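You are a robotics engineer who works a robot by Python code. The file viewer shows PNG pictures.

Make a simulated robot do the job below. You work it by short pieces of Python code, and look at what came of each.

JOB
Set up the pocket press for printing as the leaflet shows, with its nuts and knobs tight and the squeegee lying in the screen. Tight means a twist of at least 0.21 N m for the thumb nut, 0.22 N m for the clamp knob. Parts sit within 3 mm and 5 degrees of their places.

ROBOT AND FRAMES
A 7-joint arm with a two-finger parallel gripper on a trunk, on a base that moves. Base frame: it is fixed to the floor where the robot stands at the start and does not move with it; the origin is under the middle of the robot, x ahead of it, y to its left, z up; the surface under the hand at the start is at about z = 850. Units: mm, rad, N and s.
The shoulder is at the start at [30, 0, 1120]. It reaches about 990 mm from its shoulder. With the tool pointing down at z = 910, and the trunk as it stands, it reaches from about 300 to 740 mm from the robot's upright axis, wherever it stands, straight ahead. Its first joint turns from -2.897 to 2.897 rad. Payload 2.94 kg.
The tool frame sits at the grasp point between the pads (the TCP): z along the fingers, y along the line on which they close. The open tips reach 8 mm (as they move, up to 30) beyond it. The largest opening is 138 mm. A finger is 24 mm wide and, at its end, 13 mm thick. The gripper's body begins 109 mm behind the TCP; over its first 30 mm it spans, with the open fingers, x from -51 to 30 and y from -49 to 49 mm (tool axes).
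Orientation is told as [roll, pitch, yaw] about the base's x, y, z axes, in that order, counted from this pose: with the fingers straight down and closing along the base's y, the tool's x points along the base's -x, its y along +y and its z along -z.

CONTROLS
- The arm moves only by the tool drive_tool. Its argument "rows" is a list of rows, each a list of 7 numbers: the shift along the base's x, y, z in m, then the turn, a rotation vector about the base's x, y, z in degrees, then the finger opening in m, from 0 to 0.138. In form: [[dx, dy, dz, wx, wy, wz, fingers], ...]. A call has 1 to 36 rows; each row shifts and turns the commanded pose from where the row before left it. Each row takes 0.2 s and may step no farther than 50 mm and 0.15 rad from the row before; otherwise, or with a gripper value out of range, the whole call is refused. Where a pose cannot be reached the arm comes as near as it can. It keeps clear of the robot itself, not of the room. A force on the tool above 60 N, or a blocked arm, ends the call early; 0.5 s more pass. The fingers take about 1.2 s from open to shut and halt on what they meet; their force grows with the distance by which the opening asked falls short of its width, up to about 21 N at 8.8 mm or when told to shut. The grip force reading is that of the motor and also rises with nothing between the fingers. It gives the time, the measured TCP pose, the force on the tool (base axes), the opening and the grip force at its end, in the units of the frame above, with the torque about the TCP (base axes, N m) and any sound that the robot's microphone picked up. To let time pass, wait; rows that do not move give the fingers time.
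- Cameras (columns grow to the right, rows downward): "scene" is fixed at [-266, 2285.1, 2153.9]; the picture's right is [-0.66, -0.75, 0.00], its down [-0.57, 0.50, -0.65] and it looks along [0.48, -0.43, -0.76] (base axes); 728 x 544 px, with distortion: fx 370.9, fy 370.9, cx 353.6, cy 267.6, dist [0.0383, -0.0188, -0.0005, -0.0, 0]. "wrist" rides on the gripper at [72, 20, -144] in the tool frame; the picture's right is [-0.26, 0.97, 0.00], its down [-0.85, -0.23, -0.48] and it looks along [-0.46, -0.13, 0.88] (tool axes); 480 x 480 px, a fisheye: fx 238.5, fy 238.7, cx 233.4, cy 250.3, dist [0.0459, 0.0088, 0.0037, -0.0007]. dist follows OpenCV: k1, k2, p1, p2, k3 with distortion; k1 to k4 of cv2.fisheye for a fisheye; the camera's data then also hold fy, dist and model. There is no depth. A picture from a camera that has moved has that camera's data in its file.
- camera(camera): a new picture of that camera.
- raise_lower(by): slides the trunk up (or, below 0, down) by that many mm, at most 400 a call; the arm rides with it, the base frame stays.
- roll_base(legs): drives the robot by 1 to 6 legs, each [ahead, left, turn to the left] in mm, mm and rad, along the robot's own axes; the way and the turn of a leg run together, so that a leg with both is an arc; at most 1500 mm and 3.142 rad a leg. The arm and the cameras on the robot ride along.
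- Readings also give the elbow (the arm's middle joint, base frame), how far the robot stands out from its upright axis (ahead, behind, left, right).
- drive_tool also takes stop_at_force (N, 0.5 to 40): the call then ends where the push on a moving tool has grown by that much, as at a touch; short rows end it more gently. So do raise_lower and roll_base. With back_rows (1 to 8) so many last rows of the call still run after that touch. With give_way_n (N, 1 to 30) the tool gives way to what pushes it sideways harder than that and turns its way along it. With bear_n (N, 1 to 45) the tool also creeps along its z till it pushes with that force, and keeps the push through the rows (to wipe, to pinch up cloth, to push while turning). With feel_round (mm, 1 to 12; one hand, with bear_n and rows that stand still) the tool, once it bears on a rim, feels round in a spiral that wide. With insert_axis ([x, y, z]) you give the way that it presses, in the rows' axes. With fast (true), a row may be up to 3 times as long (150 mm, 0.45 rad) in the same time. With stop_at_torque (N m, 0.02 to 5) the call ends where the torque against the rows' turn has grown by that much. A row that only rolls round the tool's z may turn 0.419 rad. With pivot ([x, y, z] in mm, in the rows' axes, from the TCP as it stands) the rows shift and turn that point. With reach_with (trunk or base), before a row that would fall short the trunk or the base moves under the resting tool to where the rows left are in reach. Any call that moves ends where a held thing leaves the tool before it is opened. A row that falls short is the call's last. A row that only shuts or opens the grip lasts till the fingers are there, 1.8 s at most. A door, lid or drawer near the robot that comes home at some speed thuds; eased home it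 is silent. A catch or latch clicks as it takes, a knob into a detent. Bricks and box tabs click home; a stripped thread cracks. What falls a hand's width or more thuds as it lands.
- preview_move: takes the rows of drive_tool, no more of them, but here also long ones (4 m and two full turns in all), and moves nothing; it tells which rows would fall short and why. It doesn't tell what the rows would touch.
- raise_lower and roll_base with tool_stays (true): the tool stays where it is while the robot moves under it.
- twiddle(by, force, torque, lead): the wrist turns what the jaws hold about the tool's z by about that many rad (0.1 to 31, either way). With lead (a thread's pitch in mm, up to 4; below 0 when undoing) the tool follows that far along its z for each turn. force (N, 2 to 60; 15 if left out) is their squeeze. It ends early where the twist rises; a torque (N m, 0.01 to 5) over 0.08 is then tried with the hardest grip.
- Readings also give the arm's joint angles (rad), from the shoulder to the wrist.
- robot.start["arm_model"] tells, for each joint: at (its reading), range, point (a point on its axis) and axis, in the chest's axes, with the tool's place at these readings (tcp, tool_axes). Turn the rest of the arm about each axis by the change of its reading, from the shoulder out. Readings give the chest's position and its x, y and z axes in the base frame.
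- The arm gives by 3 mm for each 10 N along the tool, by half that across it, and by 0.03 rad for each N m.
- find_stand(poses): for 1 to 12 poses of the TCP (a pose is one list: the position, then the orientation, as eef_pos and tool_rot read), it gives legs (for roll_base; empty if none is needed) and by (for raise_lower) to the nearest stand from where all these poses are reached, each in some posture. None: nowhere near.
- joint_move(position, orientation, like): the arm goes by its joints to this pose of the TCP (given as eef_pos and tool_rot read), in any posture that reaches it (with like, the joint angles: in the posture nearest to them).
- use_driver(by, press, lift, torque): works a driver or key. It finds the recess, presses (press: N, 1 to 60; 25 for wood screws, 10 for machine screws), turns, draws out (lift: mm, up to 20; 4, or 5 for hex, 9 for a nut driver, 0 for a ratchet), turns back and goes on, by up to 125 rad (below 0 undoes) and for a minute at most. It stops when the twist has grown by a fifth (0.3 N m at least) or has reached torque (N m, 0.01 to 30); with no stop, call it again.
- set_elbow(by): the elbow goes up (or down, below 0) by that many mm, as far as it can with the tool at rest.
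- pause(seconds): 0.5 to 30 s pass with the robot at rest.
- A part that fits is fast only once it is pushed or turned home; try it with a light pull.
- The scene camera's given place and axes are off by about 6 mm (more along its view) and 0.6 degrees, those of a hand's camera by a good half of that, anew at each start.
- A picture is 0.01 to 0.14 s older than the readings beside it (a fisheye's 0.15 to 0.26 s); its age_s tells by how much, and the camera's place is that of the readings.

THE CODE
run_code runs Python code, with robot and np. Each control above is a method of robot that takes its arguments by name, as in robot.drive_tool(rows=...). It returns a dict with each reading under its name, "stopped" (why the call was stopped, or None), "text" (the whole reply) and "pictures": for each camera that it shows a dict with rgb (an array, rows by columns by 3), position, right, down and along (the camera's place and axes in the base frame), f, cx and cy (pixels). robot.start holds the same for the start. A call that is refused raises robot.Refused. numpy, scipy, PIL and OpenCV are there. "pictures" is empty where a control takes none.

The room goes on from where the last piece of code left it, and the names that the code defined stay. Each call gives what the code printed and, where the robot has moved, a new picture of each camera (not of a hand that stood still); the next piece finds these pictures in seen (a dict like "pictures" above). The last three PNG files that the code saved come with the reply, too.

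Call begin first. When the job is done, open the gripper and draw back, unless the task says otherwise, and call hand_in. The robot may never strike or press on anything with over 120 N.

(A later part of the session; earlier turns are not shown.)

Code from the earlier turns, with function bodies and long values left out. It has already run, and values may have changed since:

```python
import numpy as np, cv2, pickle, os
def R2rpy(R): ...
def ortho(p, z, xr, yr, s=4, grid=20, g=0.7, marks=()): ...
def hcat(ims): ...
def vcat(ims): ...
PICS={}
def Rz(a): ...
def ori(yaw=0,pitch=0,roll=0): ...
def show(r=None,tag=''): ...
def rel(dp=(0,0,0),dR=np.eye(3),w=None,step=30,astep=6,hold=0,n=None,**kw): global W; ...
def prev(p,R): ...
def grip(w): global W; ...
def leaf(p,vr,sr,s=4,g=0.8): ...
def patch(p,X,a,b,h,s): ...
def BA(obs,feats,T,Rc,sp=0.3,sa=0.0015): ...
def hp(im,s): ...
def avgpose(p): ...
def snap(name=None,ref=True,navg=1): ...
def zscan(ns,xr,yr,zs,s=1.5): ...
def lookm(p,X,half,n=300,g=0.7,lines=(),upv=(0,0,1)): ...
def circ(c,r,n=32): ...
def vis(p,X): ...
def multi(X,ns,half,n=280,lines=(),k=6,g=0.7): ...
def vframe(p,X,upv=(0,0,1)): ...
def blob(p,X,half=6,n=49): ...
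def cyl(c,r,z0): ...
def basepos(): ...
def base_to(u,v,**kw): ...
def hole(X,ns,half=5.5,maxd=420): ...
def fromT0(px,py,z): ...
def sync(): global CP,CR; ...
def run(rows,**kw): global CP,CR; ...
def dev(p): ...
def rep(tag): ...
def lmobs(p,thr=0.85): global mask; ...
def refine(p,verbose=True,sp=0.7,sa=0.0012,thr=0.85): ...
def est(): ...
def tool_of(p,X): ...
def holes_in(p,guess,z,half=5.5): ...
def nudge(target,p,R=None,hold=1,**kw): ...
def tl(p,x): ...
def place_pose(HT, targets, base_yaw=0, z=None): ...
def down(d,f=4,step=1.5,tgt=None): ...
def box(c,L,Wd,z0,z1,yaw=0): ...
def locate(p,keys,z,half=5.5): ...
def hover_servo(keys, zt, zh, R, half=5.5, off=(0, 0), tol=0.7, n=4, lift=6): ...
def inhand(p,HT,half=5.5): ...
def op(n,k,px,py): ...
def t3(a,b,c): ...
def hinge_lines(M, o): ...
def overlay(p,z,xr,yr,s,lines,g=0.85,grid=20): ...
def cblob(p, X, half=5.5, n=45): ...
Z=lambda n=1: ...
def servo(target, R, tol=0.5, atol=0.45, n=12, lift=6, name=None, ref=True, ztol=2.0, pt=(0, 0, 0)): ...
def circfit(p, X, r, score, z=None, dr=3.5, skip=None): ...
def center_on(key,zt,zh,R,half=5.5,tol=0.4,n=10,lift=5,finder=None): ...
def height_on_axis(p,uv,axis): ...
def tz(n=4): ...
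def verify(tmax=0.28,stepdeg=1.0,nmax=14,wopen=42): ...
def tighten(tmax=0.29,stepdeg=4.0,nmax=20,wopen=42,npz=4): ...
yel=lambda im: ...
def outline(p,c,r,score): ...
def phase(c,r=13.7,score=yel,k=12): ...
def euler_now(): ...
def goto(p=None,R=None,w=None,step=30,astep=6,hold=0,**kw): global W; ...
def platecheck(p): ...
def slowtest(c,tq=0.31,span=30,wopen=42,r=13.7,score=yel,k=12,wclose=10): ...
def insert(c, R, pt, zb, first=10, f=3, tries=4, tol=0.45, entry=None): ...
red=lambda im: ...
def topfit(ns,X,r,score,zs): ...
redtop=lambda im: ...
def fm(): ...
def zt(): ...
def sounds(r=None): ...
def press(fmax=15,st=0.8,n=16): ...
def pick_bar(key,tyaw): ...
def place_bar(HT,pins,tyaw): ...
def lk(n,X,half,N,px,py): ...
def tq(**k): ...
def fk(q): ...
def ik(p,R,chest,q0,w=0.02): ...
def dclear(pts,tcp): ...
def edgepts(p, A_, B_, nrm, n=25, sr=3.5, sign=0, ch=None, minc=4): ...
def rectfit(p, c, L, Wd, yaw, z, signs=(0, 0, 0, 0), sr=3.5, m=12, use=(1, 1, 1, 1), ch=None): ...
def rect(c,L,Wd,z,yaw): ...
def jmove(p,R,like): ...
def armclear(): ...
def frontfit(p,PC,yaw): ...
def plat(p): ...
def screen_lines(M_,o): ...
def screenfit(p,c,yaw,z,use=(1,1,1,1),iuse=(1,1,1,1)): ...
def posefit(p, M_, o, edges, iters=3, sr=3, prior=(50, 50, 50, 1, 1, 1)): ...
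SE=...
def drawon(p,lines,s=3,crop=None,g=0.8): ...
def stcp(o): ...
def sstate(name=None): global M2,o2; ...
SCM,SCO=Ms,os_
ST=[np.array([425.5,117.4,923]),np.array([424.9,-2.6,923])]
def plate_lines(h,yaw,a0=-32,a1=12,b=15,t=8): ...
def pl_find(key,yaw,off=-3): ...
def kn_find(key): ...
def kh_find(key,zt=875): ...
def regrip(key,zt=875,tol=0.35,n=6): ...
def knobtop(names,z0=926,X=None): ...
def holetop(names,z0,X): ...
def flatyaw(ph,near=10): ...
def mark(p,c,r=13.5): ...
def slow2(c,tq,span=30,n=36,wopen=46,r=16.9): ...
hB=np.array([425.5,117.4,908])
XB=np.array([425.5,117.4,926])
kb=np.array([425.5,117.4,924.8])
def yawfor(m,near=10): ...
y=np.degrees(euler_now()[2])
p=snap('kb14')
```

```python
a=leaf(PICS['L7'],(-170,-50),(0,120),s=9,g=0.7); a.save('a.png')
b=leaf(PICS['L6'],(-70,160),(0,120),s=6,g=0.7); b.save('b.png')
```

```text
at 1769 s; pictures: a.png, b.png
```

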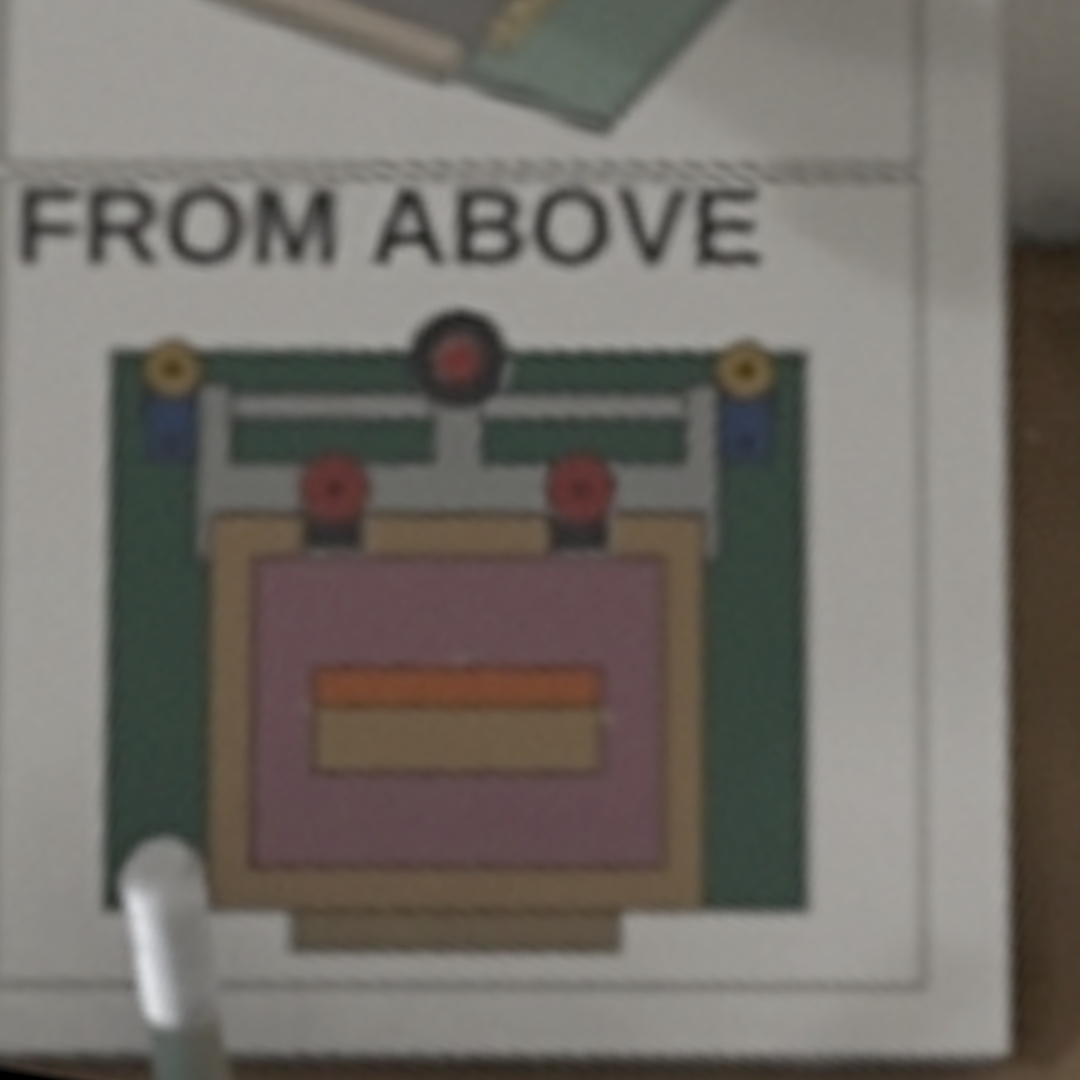

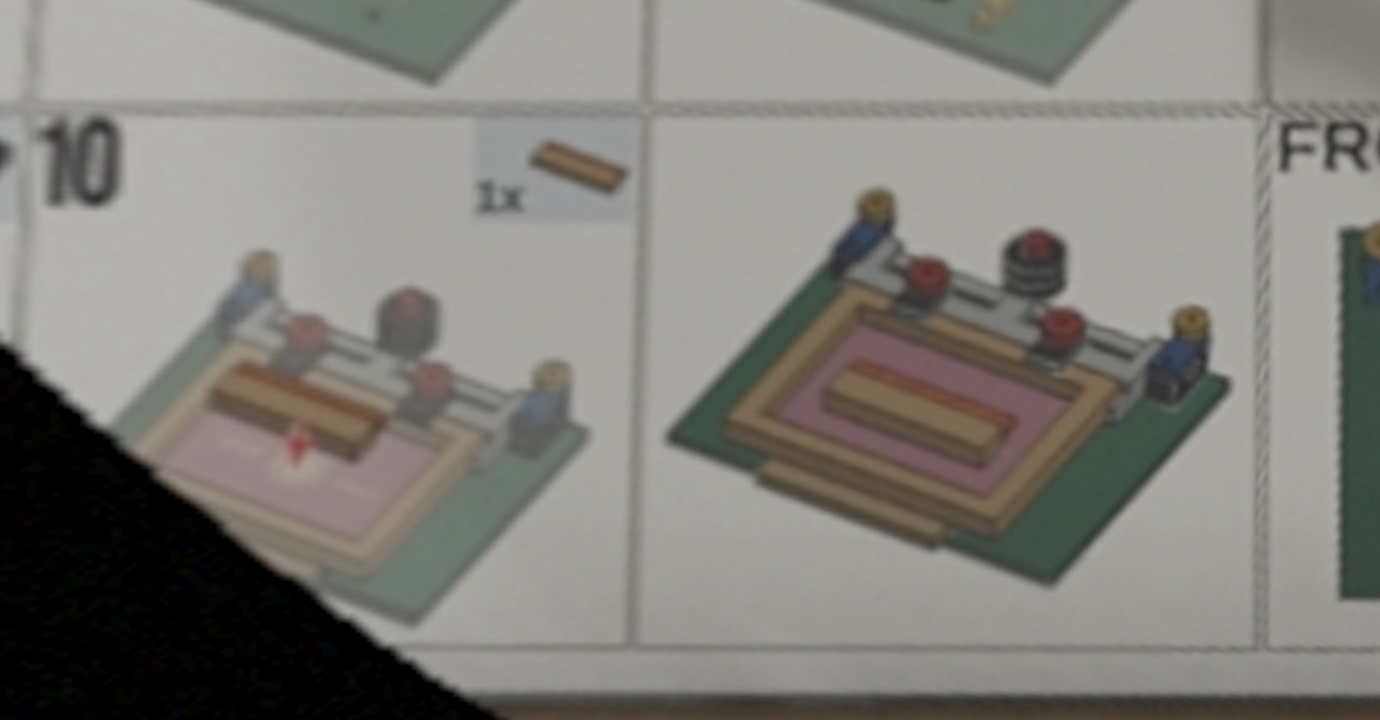

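```python
A_=np.asarray(a).astype(float)
def mins(prof,guess,w=9):
    out=[]
    for g in guess:
        seg=prof[g-w:g+w+1]; base=np.linspace(seg[:2].mean(),seg[-2:].mean(),len(seg)); d=np.clip(base-seg,0,None)**2
        out.append(round(float(g-w+(d*np.arange(len(seg))).sum()/d.sum()),1))
    return out
pr=A_[:,385:535].mean((1,2)); print(mins(pr,[513,556,665,708,773,868,909]))
pr=A_[720:760].mean((0,2)); print(mins(pr,[210,252,313,603,665,706]))
goto((420,-250,1000),ori(0),w=70,step=30)
for nm,pos,yaw in(('sq1',(450,-465,945),0),('sq2',(430,-440,945),-90),('sq3',(430,-490,945),90)):
    goto(pos,ori(yaw),step=20,astep=8,hold=3); p=snap(nm)
hcat([ortho(PICS[n],876,(385,475),(-550,-380),s=2.6,grid=20,g=0.7) for n in('sq1','sq2','sq3')]).save('a.png')
```

```text
[513.8, 556.8, 667.3, 706.0, 773.0, 866.9, 910.4]
[205.2, 252.1, 313.3, 601.9, 664.0, 706.3]
  refine: too few 0
  refine: too few 0
  refine: too few 0
at 1783 s; pictures: scene, wrist, a.png
```

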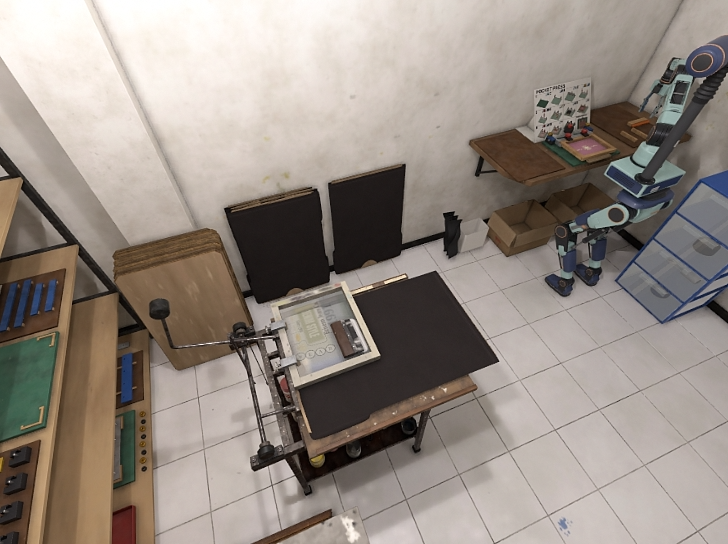

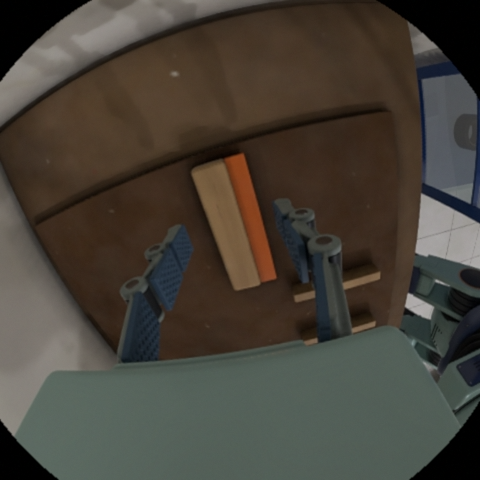

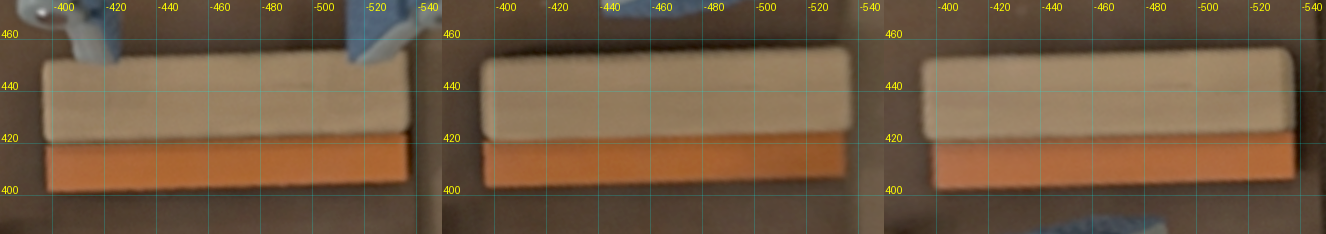

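```python
for n in('sq1','sq2','sq3'):
    p=PICS[n]
    print(n,p['position'],'handle',rectfit(p,(438.2,-466.5),32,140,1.7,875,m=5),'\n     blade',rectfit(p,(413,-467.2),18,140,1.7,871,m=4,use=(0,1,1,1)))
print(prev((313.6,58.2,914),ori(-90)))
X=np.array([428,-397,868.]); X2=np.array([431,-537,868.])
vcat([multi(X,['sq1','sq2','sq3','ca3','ca2','ca5','ka2'],40,n=330,k=4),multi(X2,['sq1','sq2','sq3','cb4','cb6','cb1'],40,n=330,k=4)]).save('a.png')
```

```text
sq1 [ 379.86 -442.68 1091.14] handle [(16.38, 0.3, 25), (15.18, 0.04, 25), (70.29, -0.05, 25), (70.85, -0.01, 25)] 
     blade [None, (9.06, 0.08, 25), (70.45, 1.12, 25), (71.17, -0.36, 25)]
sq2 [ 452.07 -371.03 1090.64] handle [(16.7, 0.03, 25), (15.43, -0.03, 25), (71.47, -0.38, 25), (71.11, -1.07, 25)] 
     blade [None, (8.83, 0.08, 25), (70.55, -0.52, 25), (71.46, -0.18, 25)]
sq3 [ 407.94 -559.29 1091.15] handle [(16.79, -0.01, 25), (14.76, -0.26, 25), (72.29, 0.11, 25), (71.02, 0.38, 25)] 
     blade [None, (8.6, 0.05, 25), (72.01, -0.74, 25), (69.91, -0.06, 25)]
would fall short: row 18, 19, 20, 21, 22, 23 (row 18: joint 6, 7 at its end (1 is at the shoulder); short by 8.0 mm and 0.052 rad; another posture of the arm reaches the last pose; with reach_with the robot looks for a place from which the rows are in reach)
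None
at 1783 s; pictures: scene, wrist, a.png
```

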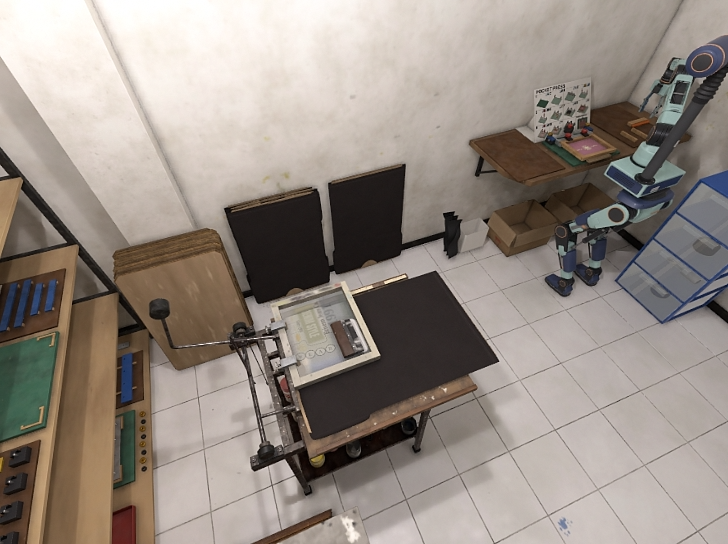

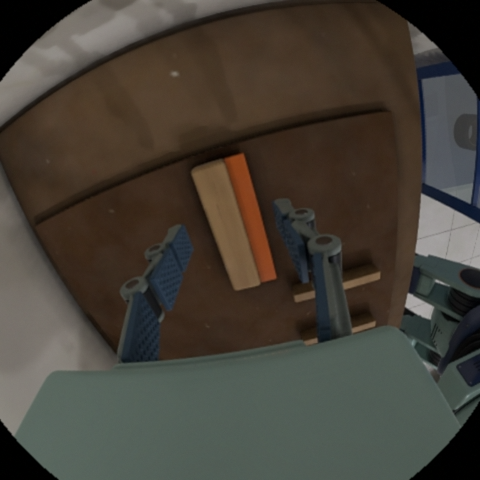

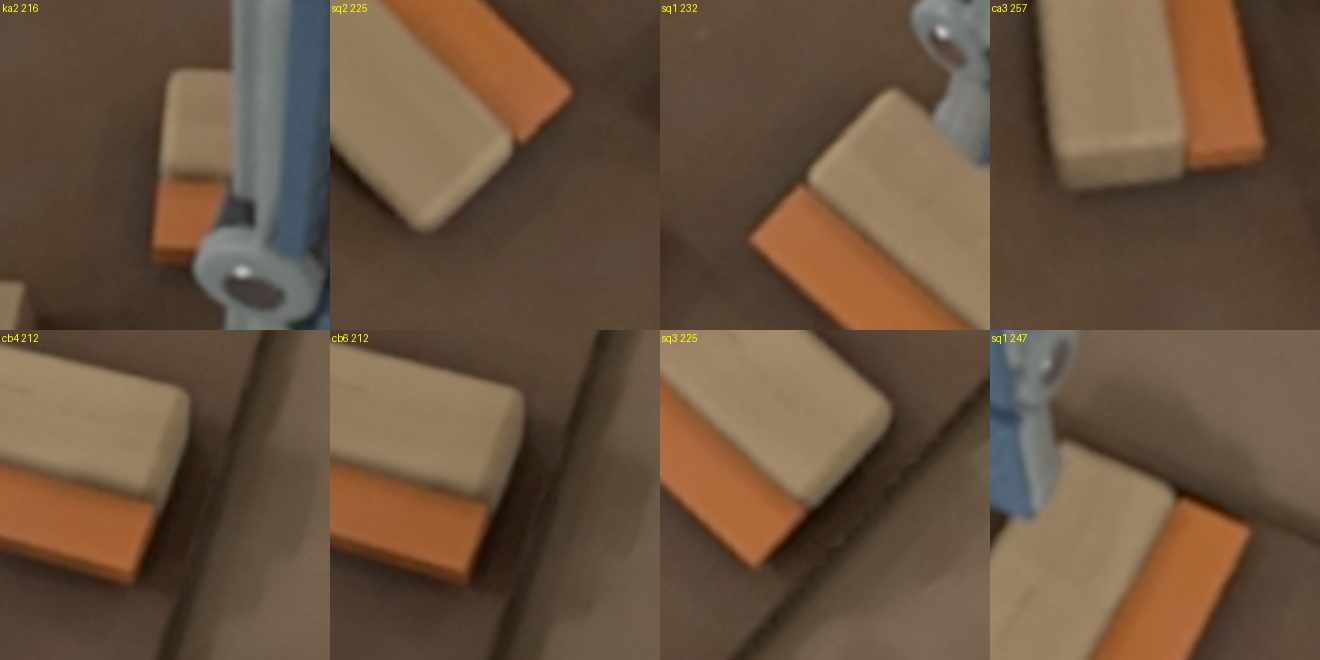

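```python
Rq=ori(91.7)
goto((429.5,-466.6,930),Rq,w=68,step=10,hold=2)
p=servo(np.array([429.5,-466.6,914]),Rq,tol=0.9,lift=4,ref=False,name='sq4')
print(rectfit(p,(438.9,-466.5),32,140,1.7,875,m=5),rectfit(p,(413.2,-467.2),18,140,1.7,871,m=4,use=(0,1,1,1)))
r,p=down(p['tcp'][2]-891.8,f=3,step=2)
grip(30); rel(hold=2); show()
p=snap('sq5',ref=False)
def sq_lines(o,yaw):
    # o: centre of the handle's top; blade toward -a
    M=Rz(yaw); L=[]
    for a0,a1,z in((-16,16,0),(-16,16,-18),(-34.7,-16,-5.5)): L.append([o+M@np.array(x) for x in[(a0,70,z),(a1,70,z),(a1,-70,z),(a0,-70,z),(a0,70,z)]])
    return L
print(p['tcp'],rectfit(p,(438.9,-466.5),32,140,1.7,875,m=5),rectfit(p,(413.2,-467.2),18,140,1.7,871,m=4,use=(0,1,1,1)))
drawon(p,sq_lines(np.array([438.9,-466.5,877]),1.7),4,(130,100,340,360)).save('a.png')
```

```text
servo -0.1,-1.1 | -0.3,0.3  final [-0.31  0.35  0.95] ang [-0.05  0.19 -0.09]
[(16.71, 0.06, 25), (14.81, -0.17, 25), (71.47, 0.62, 25), (70.73, 0.2, 25)] [None, (8.1, 0.01, 25), (71.15, -0.9, 25), (70.67, -0.13, 25)]
down 21.248005927699865 -> tcp [ 429.33 -468.04  892.33]  F [0.24 0.51 0.4 ]  []
 t 1789.4 pos [ 428.5 -468.2  891.4] rpy [-0.1 -0.1 91.7] F [-0.4  0.8  0.1] T [-0.01  0.01 -0.01] w 50.1 gf 21.3 stop None
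   | mean force: [-0.27, -0.03, -0.13]
   | joints allow a turn about the tool's z of: [5.934, -0.698]
   | stops so far: 1
[ 429.19 -468.02  892.33] [(15.52, 0.01, 25), (16.18, -0.18, 25), (71.54, 0.2, 25), (70.93, 0.26, 25)] [None, (9.33, -0.0, 25), (71.09, 1.68, 25), (70.89, 0.9, 25)]
at 1789 s; pictures: scene, wrist, a.png
```

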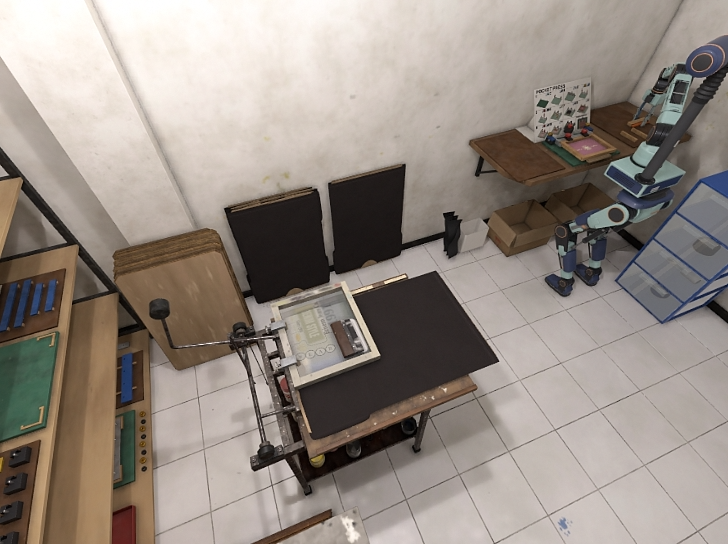

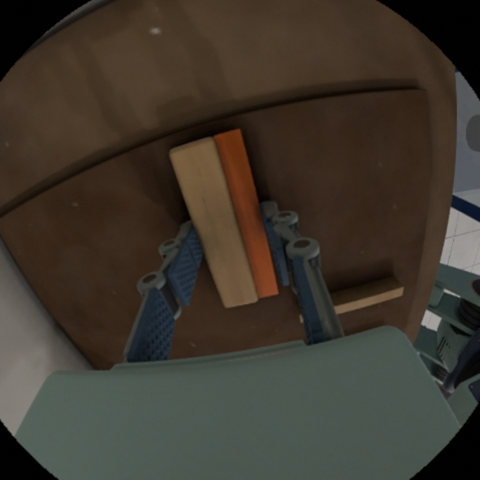

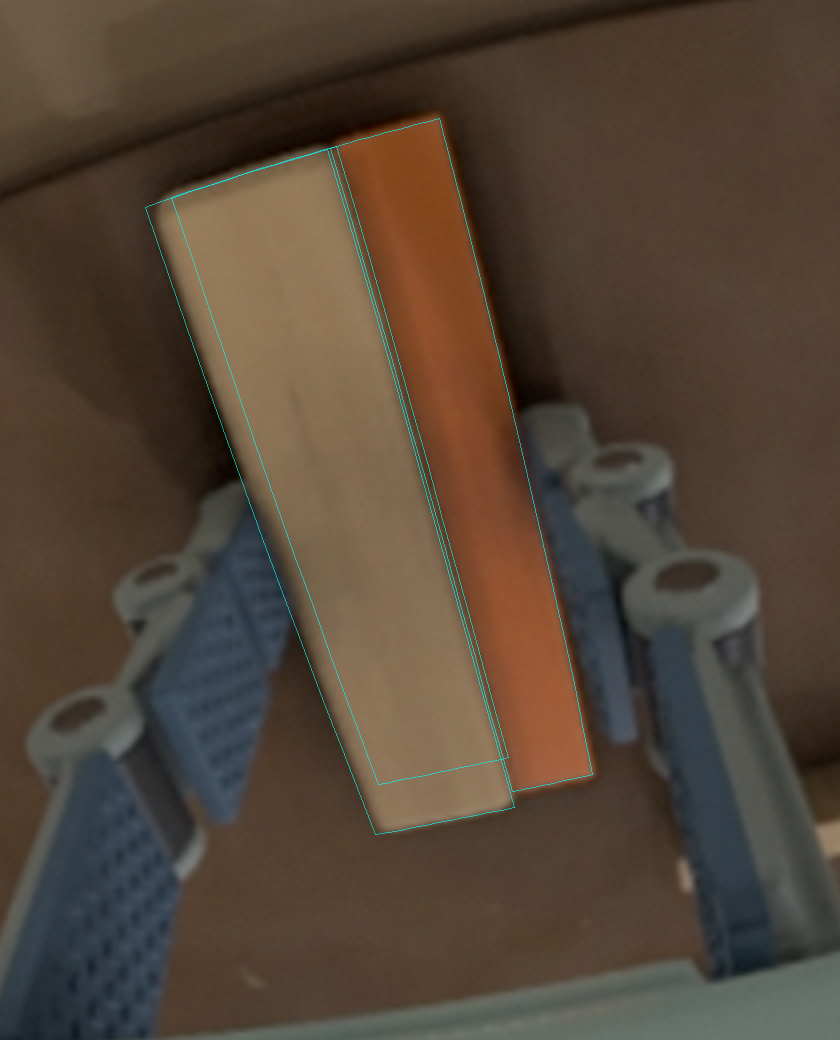

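```python
QO=tool_of(p,np.array([438.5,-466.8,877])); print(QO)
rel((0,0,20),step=4,hold=2); show()
goto((420,-430,990),step=15)
goto((380,-300,1000),ori(0),step=20,astep=6); goto((360,-200,1000),ori(-90.2),step=20,astep=6,hold=3); show()
print(prev((313.6,58.2,914),ori(-90.2)))
p=snap('sq6'); yw=np.degrees(R2rpy(p['R'])[2])-90
drawon(p,sq_lines(tl(p,QO),yw),4,(130,100,340,360)).save('a.png')
```

```text
[-0.91 -9.31 15.35]
 t 1790.9 pos [ 429.  -465.4  913.4] rpy [-0.2  0.1 91.8] F [ 0.1  0.4 -0.9] T [ 0.04 -0.04 -0.01] w 50.1 gf 21.4 stop None
   | mean force: [0.04, 0.21, -0.67]
   | joints allow a turn about the tool's z of: [5.934, -0.698]
   | stops so far: 1
 t 1800.1 pos [ 360.7 -199.7  999.6] rpy [ -0.1  -0.2 -89.7] F [ 0.  -0.3 -1.1] T [-0.03  0.01 -0.03] w 50.1 gf 21.3 stop None
   | mean force: [0.03, 0.35, -0.82]
   | joints allow a turn about the tool's z of: [2.967, -4.014]
   | stops so far: 1
every row is in reach
None
  refine n= [8 0 0] [ 0.31 -1.06  0.  ] [-0.05 -0.02  0.01] med px [0.11]
at 1800 s; pictures: scene, wrist, a.png
```

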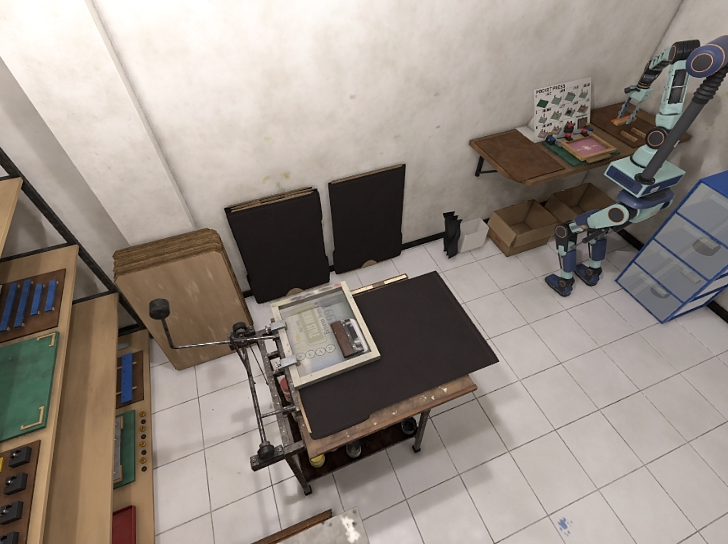

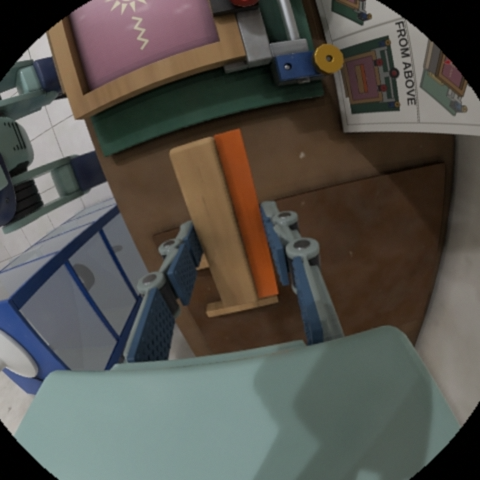

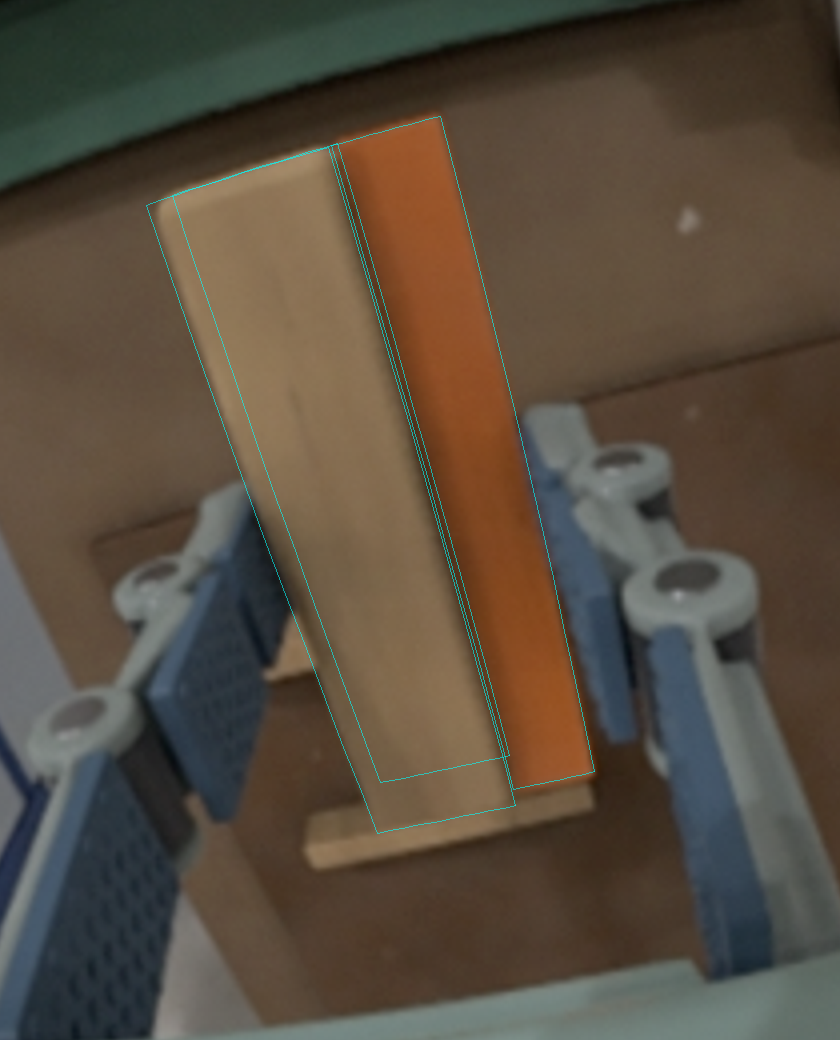

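```python
Rp=ori(-90.2); tgt=np.array([304.2,58.3,0]); c=tgt-Rp@QO; c[2]=921; print(c)
goto((c[0]+10,c[1],995),Rp,step=20); goto((c[0],c[1],945),step=10); goto(c+(0,0,4),step=4,hold=2)
p=servo(c,Rp,tol=0.6,lift=4,name='sq7',ztol=1.5)
Ms,os_=posefit(p,SCM,SCO,SE)
print('handle centre rel. to screen',Ms.T@(tl(p,QO)-os_))
drawon(p,sq_lines(tl(p,QO),np.degrees(R2rpy(p['R'])[2])-90)+screen_lines(Ms,os_),3,(40,0,440,380)).save('a.png')
```

```text
[313.52  59.18 921.  ]
  refine n= [13  1  0] [ 0.24  0.75 -0.91] [ 0.02  0.04 -0.03] med px [0.09, 0.12]
  servo 0.1,-1.8 | -1.4,-0.2 | 0.0,-0.2  final [ 0.05 -0.15 -0.9 ] ang [0.37 0.07 0.03]
  posefit [317.36  59.02 899.84] [-0.19  0.22 -0.33] med px 0.06 [15, 17, 20, 14, 19, 20, 20, 15]
handle centre rel. to screen [-13.21  -0.75   6.65]
at 1809 s; pictures: scene, wrist, a.png
```

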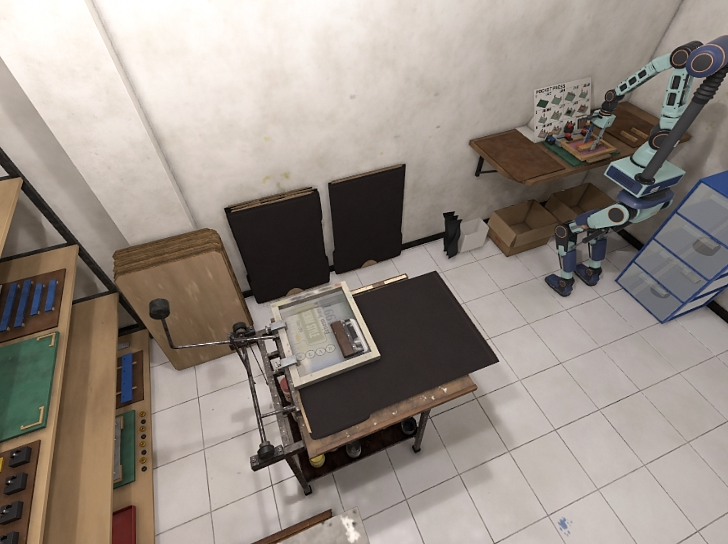

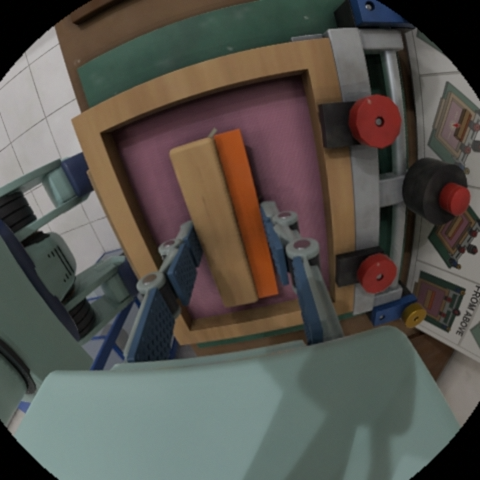

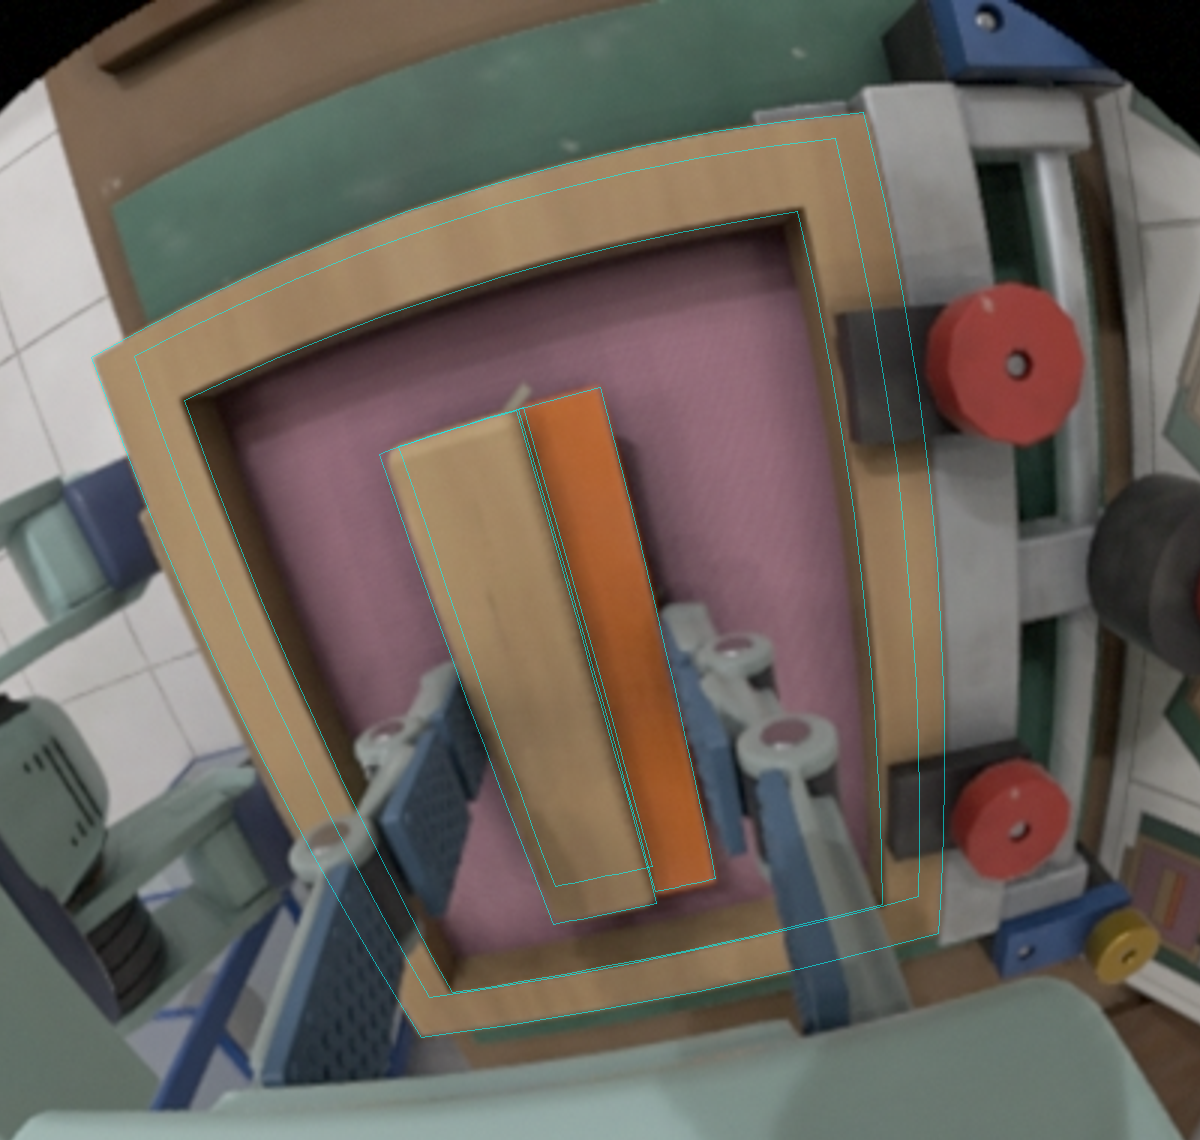

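```python
r,p=down(10,f=2.5,step=0.8,tgt=c); print(fm(),p['tcp'][2]-33.6)
p=snap('sq8'); Ms,os_=posefit(p,SCM,SCO,SE)
print('handle centre rel. to screen',Ms.T@(tl(p,QO)-os_), np.degrees(R2rpy(p['R'])))
```

```text
down 10 -> tcp [312.96  58.44 914.96] lat err [0.56 0.74] F [-0.32 -0.01  0.3 ] STOP []
[-0.02 -0.14 -0.27] 881.3635692250408
  refine n= [9 0 0] [ 0.83  0.7  -0.48] [ 0.01  0.01 -0.  ] med px [0.09]
  posefit [318.26  58.55 899.22] [-0.18  0.12 -0.44] med px 0.07 [13, 16, 20, 14, 18, 20, 20, 14]
handle centre rel. to screen [-13.6   -1.51   0.01] [  0.05  -0.3  -90.27]
at 1813 s; pictures: scene, wrist
```

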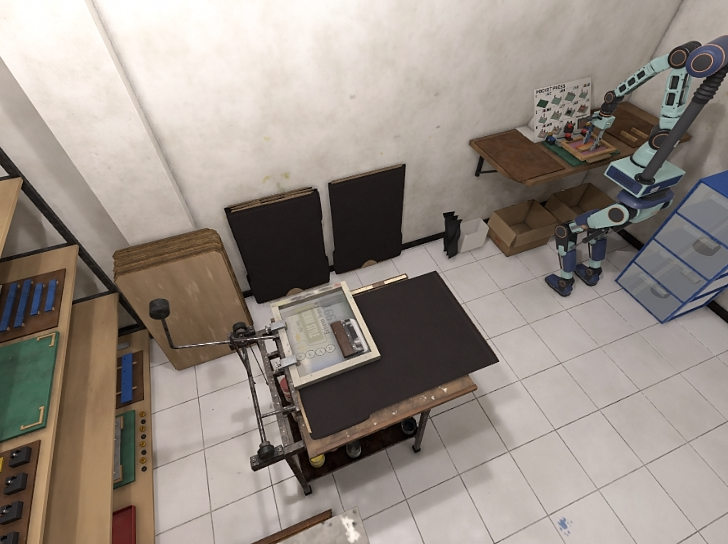

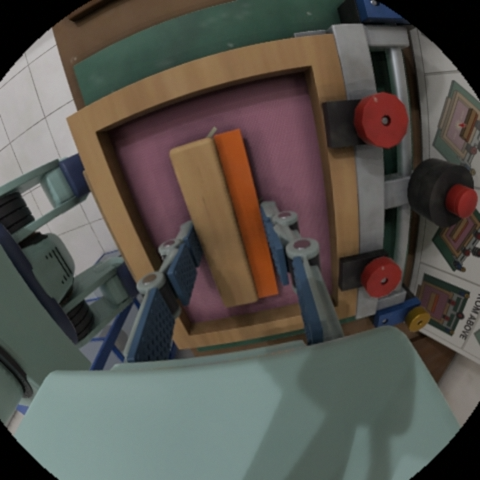

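```python
for k in range(4):
    e=np.array([-13.4,-0.3])-(Ms.T@(tl(p,QO)-os_))[:2]
    if np.linalg.norm(e)<0.8: break
    rel((0,0,3),n=2,hold=1); rel((e[0]*0.8,e[1]*0.8,0),n=1,hold=1)
    r=rel((0,0,-6),step=0.8,stop_at_force=2.5); f=fm()
    p=snap('sq8',ref=False); Ms,os_=posefit(p,SCM,SCO,SE); print('rel',Ms.T@(tl(p,QO)-os_),f,r['stopped'] is not None)
```

```text
posefit [317.22  59.48 899.46] [-0.24  0.17 -0.36] med px 0.07 [12, 17, 20, 14, 19, 20, 20, 14]
rel [-13.61  -0.3   -0.17] [-0.28 -0.14 -0.26] True
at 1816 s; pictures: scene, wrist
```

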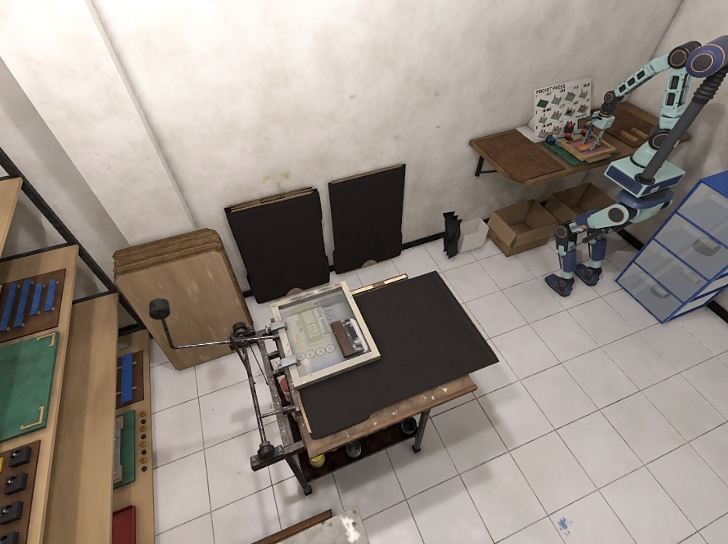

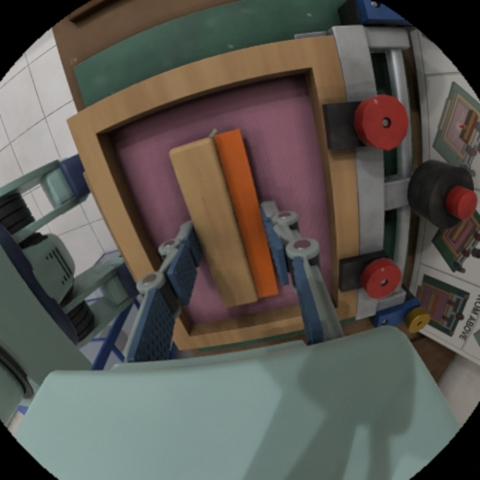

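```python
grip(66); rel((0,0,35),step=5); goto((340,58,1000),step=12)
goto((420,58,1030),ori(0),w=138,step=15,astep=8,hold=4); show()
p=snap('fin1'); Ms,os_=posefit(p,SCM,SCO,SE)
print('handle',rectfit(p,(304.2,58.2),32,140,-0.2,897,m=5),'\nblade',rectfit(p,(329.6,58.2),18.7,140,-0.2,893,m=4,use=(1,0,1,1)))
ortho(p,898,(190,530),(-130,250),s=2.8,grid=1000,g=0.7).save('a.png')
```

```text
t 1823.4 pos [ 422.1   57.5 1030.8] rpy [-0.1  0.4 -0.1] F [1.  0.2 1.4] T [ 0.02  0.02 -0.02] w 137.8 gf 0.1 stop None
   | mean force: [-0.23, 0.01, 0.26]
   | joints allow a turn about the tool's z of: [3.84, -3.142]
   | stops so far: 1
  refine n= [42  1  0] [1.   0.04 0.04] [-0.02 -0.09  0.03] med px [0.1, 0.21]
  posefit [317.63  59.14 899.66] [-0.35 -0.34 -0.47] med px 0.09 [12, 17, 20, 20, 12, 20, 20, 20]
handle [(15.24, -0.02, 25), (15.41, 0.01, 25), (71.3, -0.52, 25), (69.35, -1.45, 25)] 
blade [(9.29, 0.09, 25), None, (71.57, 0.46, 25), (69.92, 1.09, 25)]
at 1823 s; pictures: scene, wrist, a.png
```

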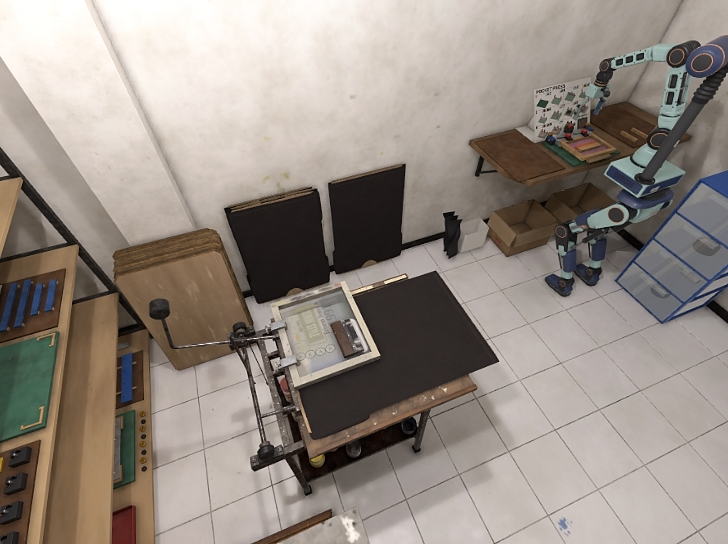

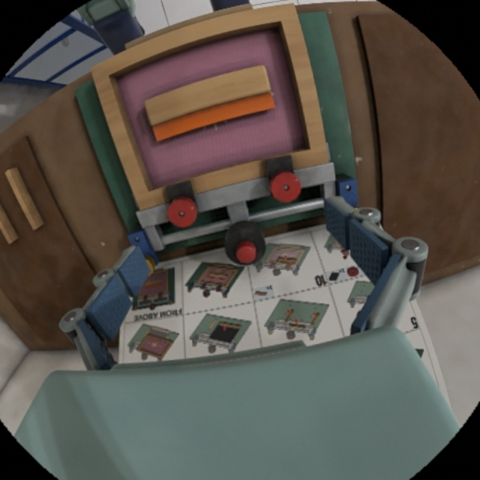

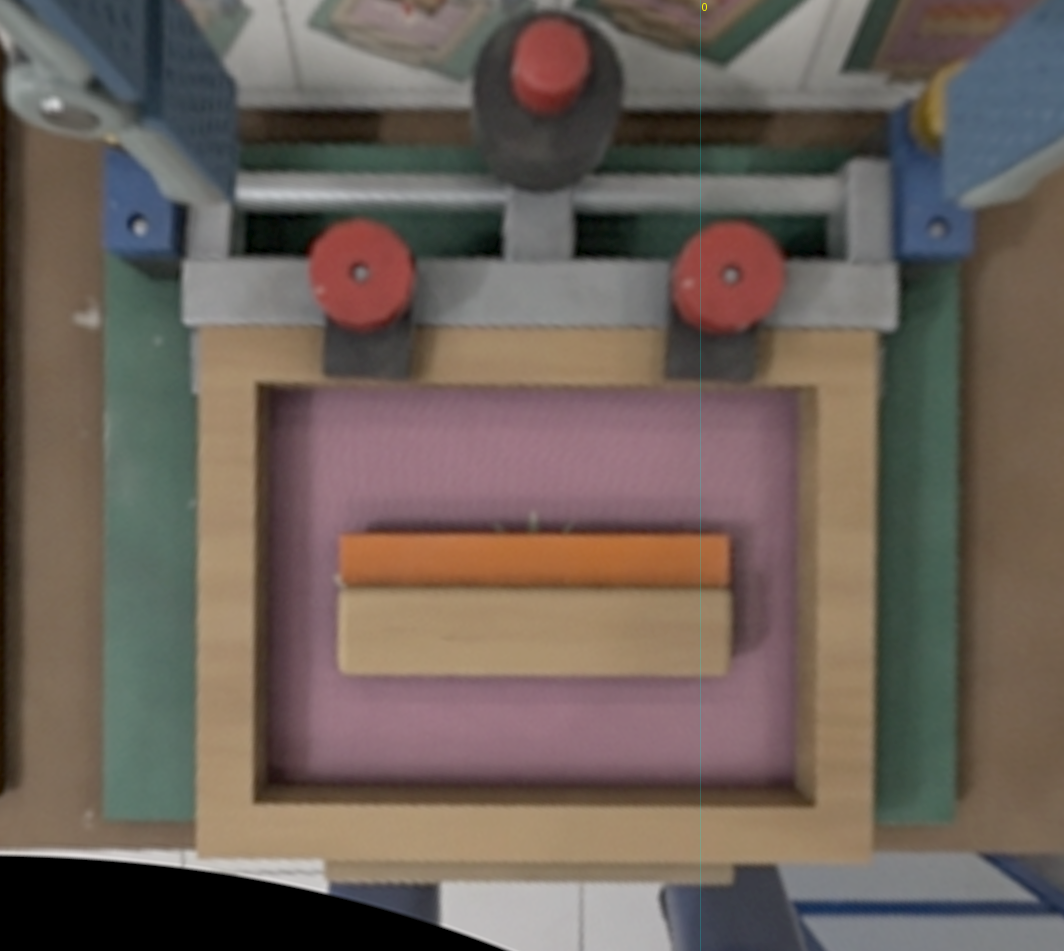

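```python
goto((470,58,1040),ori(0),w=138,step=15,hold=3); p=snap('fin2')
goto((330,58,1010),ori(0),step=15,hold=3); p=snap('fin3')
for n in('fin1','fin2','fin3'):
    for X in ST:
        h=np.array([X[0],X[1],908.]); print(n,rectfit(PICS[n],h+np.array([-22,0,0]),18.6,30,0,908,m=3,use=(0,1,1,1)))
a1=ortho(PICS['fin3'],878,(180,260),(-130,250),s=3,grid=20,g=0.7)
a2=ortho(PICS['fin2'],910,(380,530),(-130,250),s=3,grid=20,g=0.7)
vcat([a2,a1]).save('a.png')
```

```text
refine n= [52  0  0] [ 0.08 -0.43  0.39] [ 0.04 -0.22 -0.04] med px [0.11]
  refine n= [14  0  0] [0.4  1.24 0.26] [-0.05 -0.01  0.08] med px [0.08]
fin1 [None, (10.22, -3.51, 25), (15.45, -4.88, 25), (17.08, -18.43, 25)]
fin1 [None, (10.44, -2.34, 25), (17.57, -2.45, 25), (17.77, 0.6, 25)]
fin2 [None, (9.2, -3.12, 25), (15.3, -3.43, 25), (17.87, 0.29, 25)]
fin2 [None, (9.4, -3.26, 25), (17.66, -2.6, 25), (16.44, 3.14, 25)]
fin3 [None, (12.22, -0.35, 25), (15.46, -4.12, 25), (15.09, 9.87, 16)]
fin3 [None, (12.22, 0.17, 25), (17.66, -1.65, 25), (14.22, -1.04, 25)]
at 1828 s; pictures: scene, wrist, a.png
```

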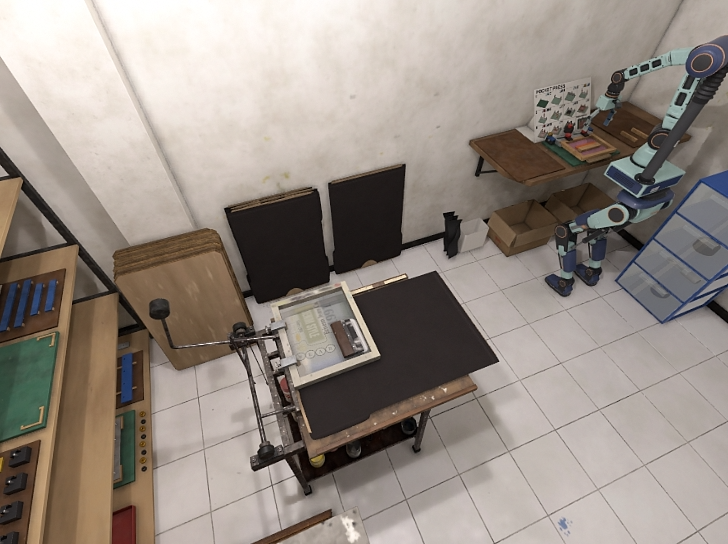

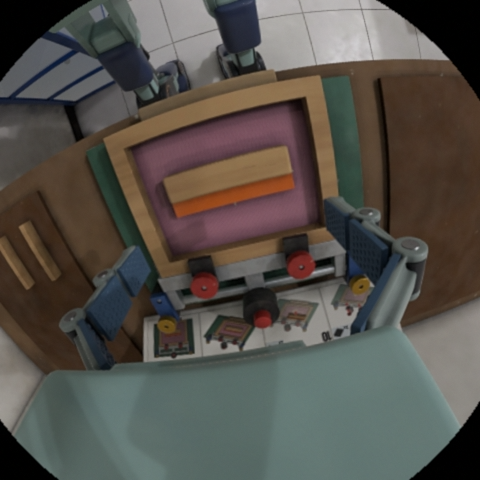

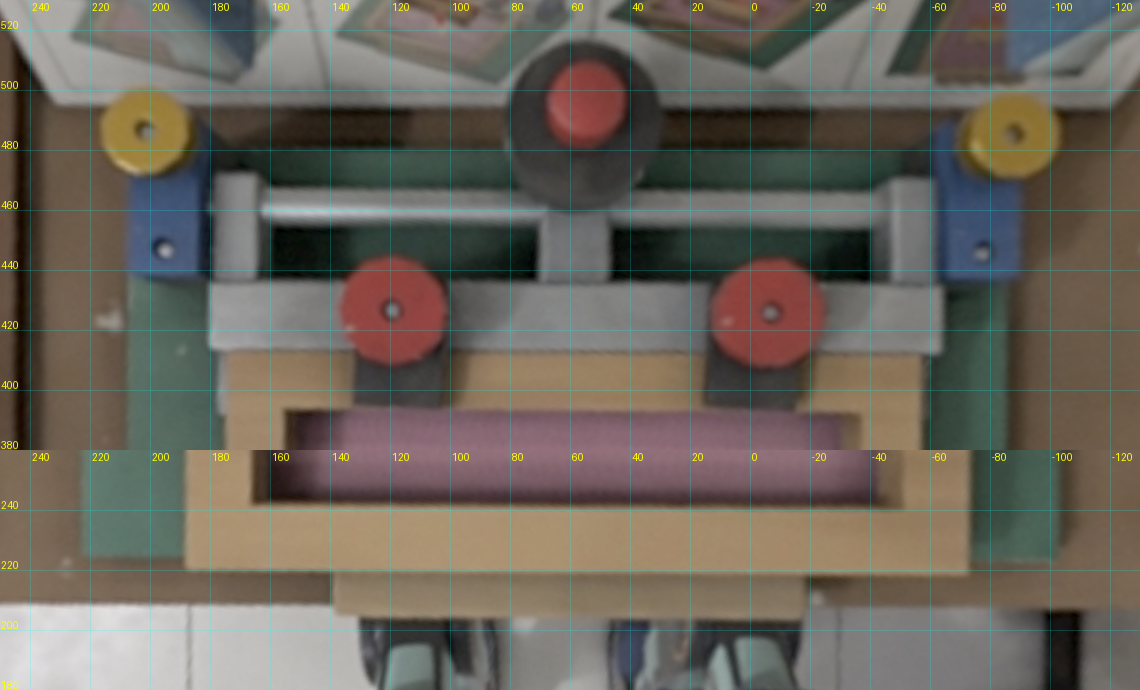

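```python
goto((400,58,1000),step=15)
for nm,pos,yaw in(('pb1',(470,97,968),0),('pa1',(470,-23,968),0),('pa2',(380,-70,950),-90),('pb2',(380,50,950),-90)):
    goto((pos[0],pos[1],990),ori(yaw),step=20,astep=8); goto(pos,step=8,hold=4); p=snap(nm,navg=4); print(p['position']); goto((None,None,990),step=10)
ims=[]
for n,X in(('pb1',ST[0]),('pb2',ST[0]),('pa1',ST[1]),('pa2',ST[1])):
    h=np.array([X[0],X[1],908.]); print(n,rectfit(PICS[n],h+np.array([-22,0,0]),18.6,30,0,908,m=2.5,use=(0,1,1,1),sr=2.5))
    ims.append(overlay(PICS[n],908,(385,445),(X[1]-28,X[1]+28),6,[plate_lines(h,0,-31.3,11.7)[0]],g=0.7,grid=1000))
hcat(ims).save('a.png')
```

```text
refine n= [26  1  0] [0.88 0.31 0.07] [ 0.01 -0.08  0.11] med px [0.1, 0.29]
[ 401.71  117.84 1114.53]
  refine n= [39  0  0] [ 0.44 -0.5   0.07] [-0.08  0.02 -0.02] med px [0.11]
[ 401.86   -2.61 1116.12]
  refine n= [16  0  0] [-0.6   0.15 -1.45] [-0.06 -0.03 -0.  ] med px [0.08]
[ 403.2    -1.81 1098.98]
  refine n= [18  1  0] [0.52 0.54 0.02] [ 0.05 -0.04  0.02] med px [0.05, 0.3]
[ 402.37  117.4  1095.24]
pb1 [None, (9.4, -2.75, 25), (15.33, -4.0, 25), (15.27, -1.87, 25)]
pb2 [None, (9.6, -3.62, 25), (15.41, -3.62, 25), (14.42, -2.34, 25)]
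pa1 [None, (9.42, -3.01, 25), (15.88, -3.72, 25), (13.65, -3.14, 25)]
pa2 [None, (9.78, -3.82, 25), (15.81, -3.57, 25), (14.02, -5.14, 25)]
at 1848 s; pictures: scene, wrist, a.png
```

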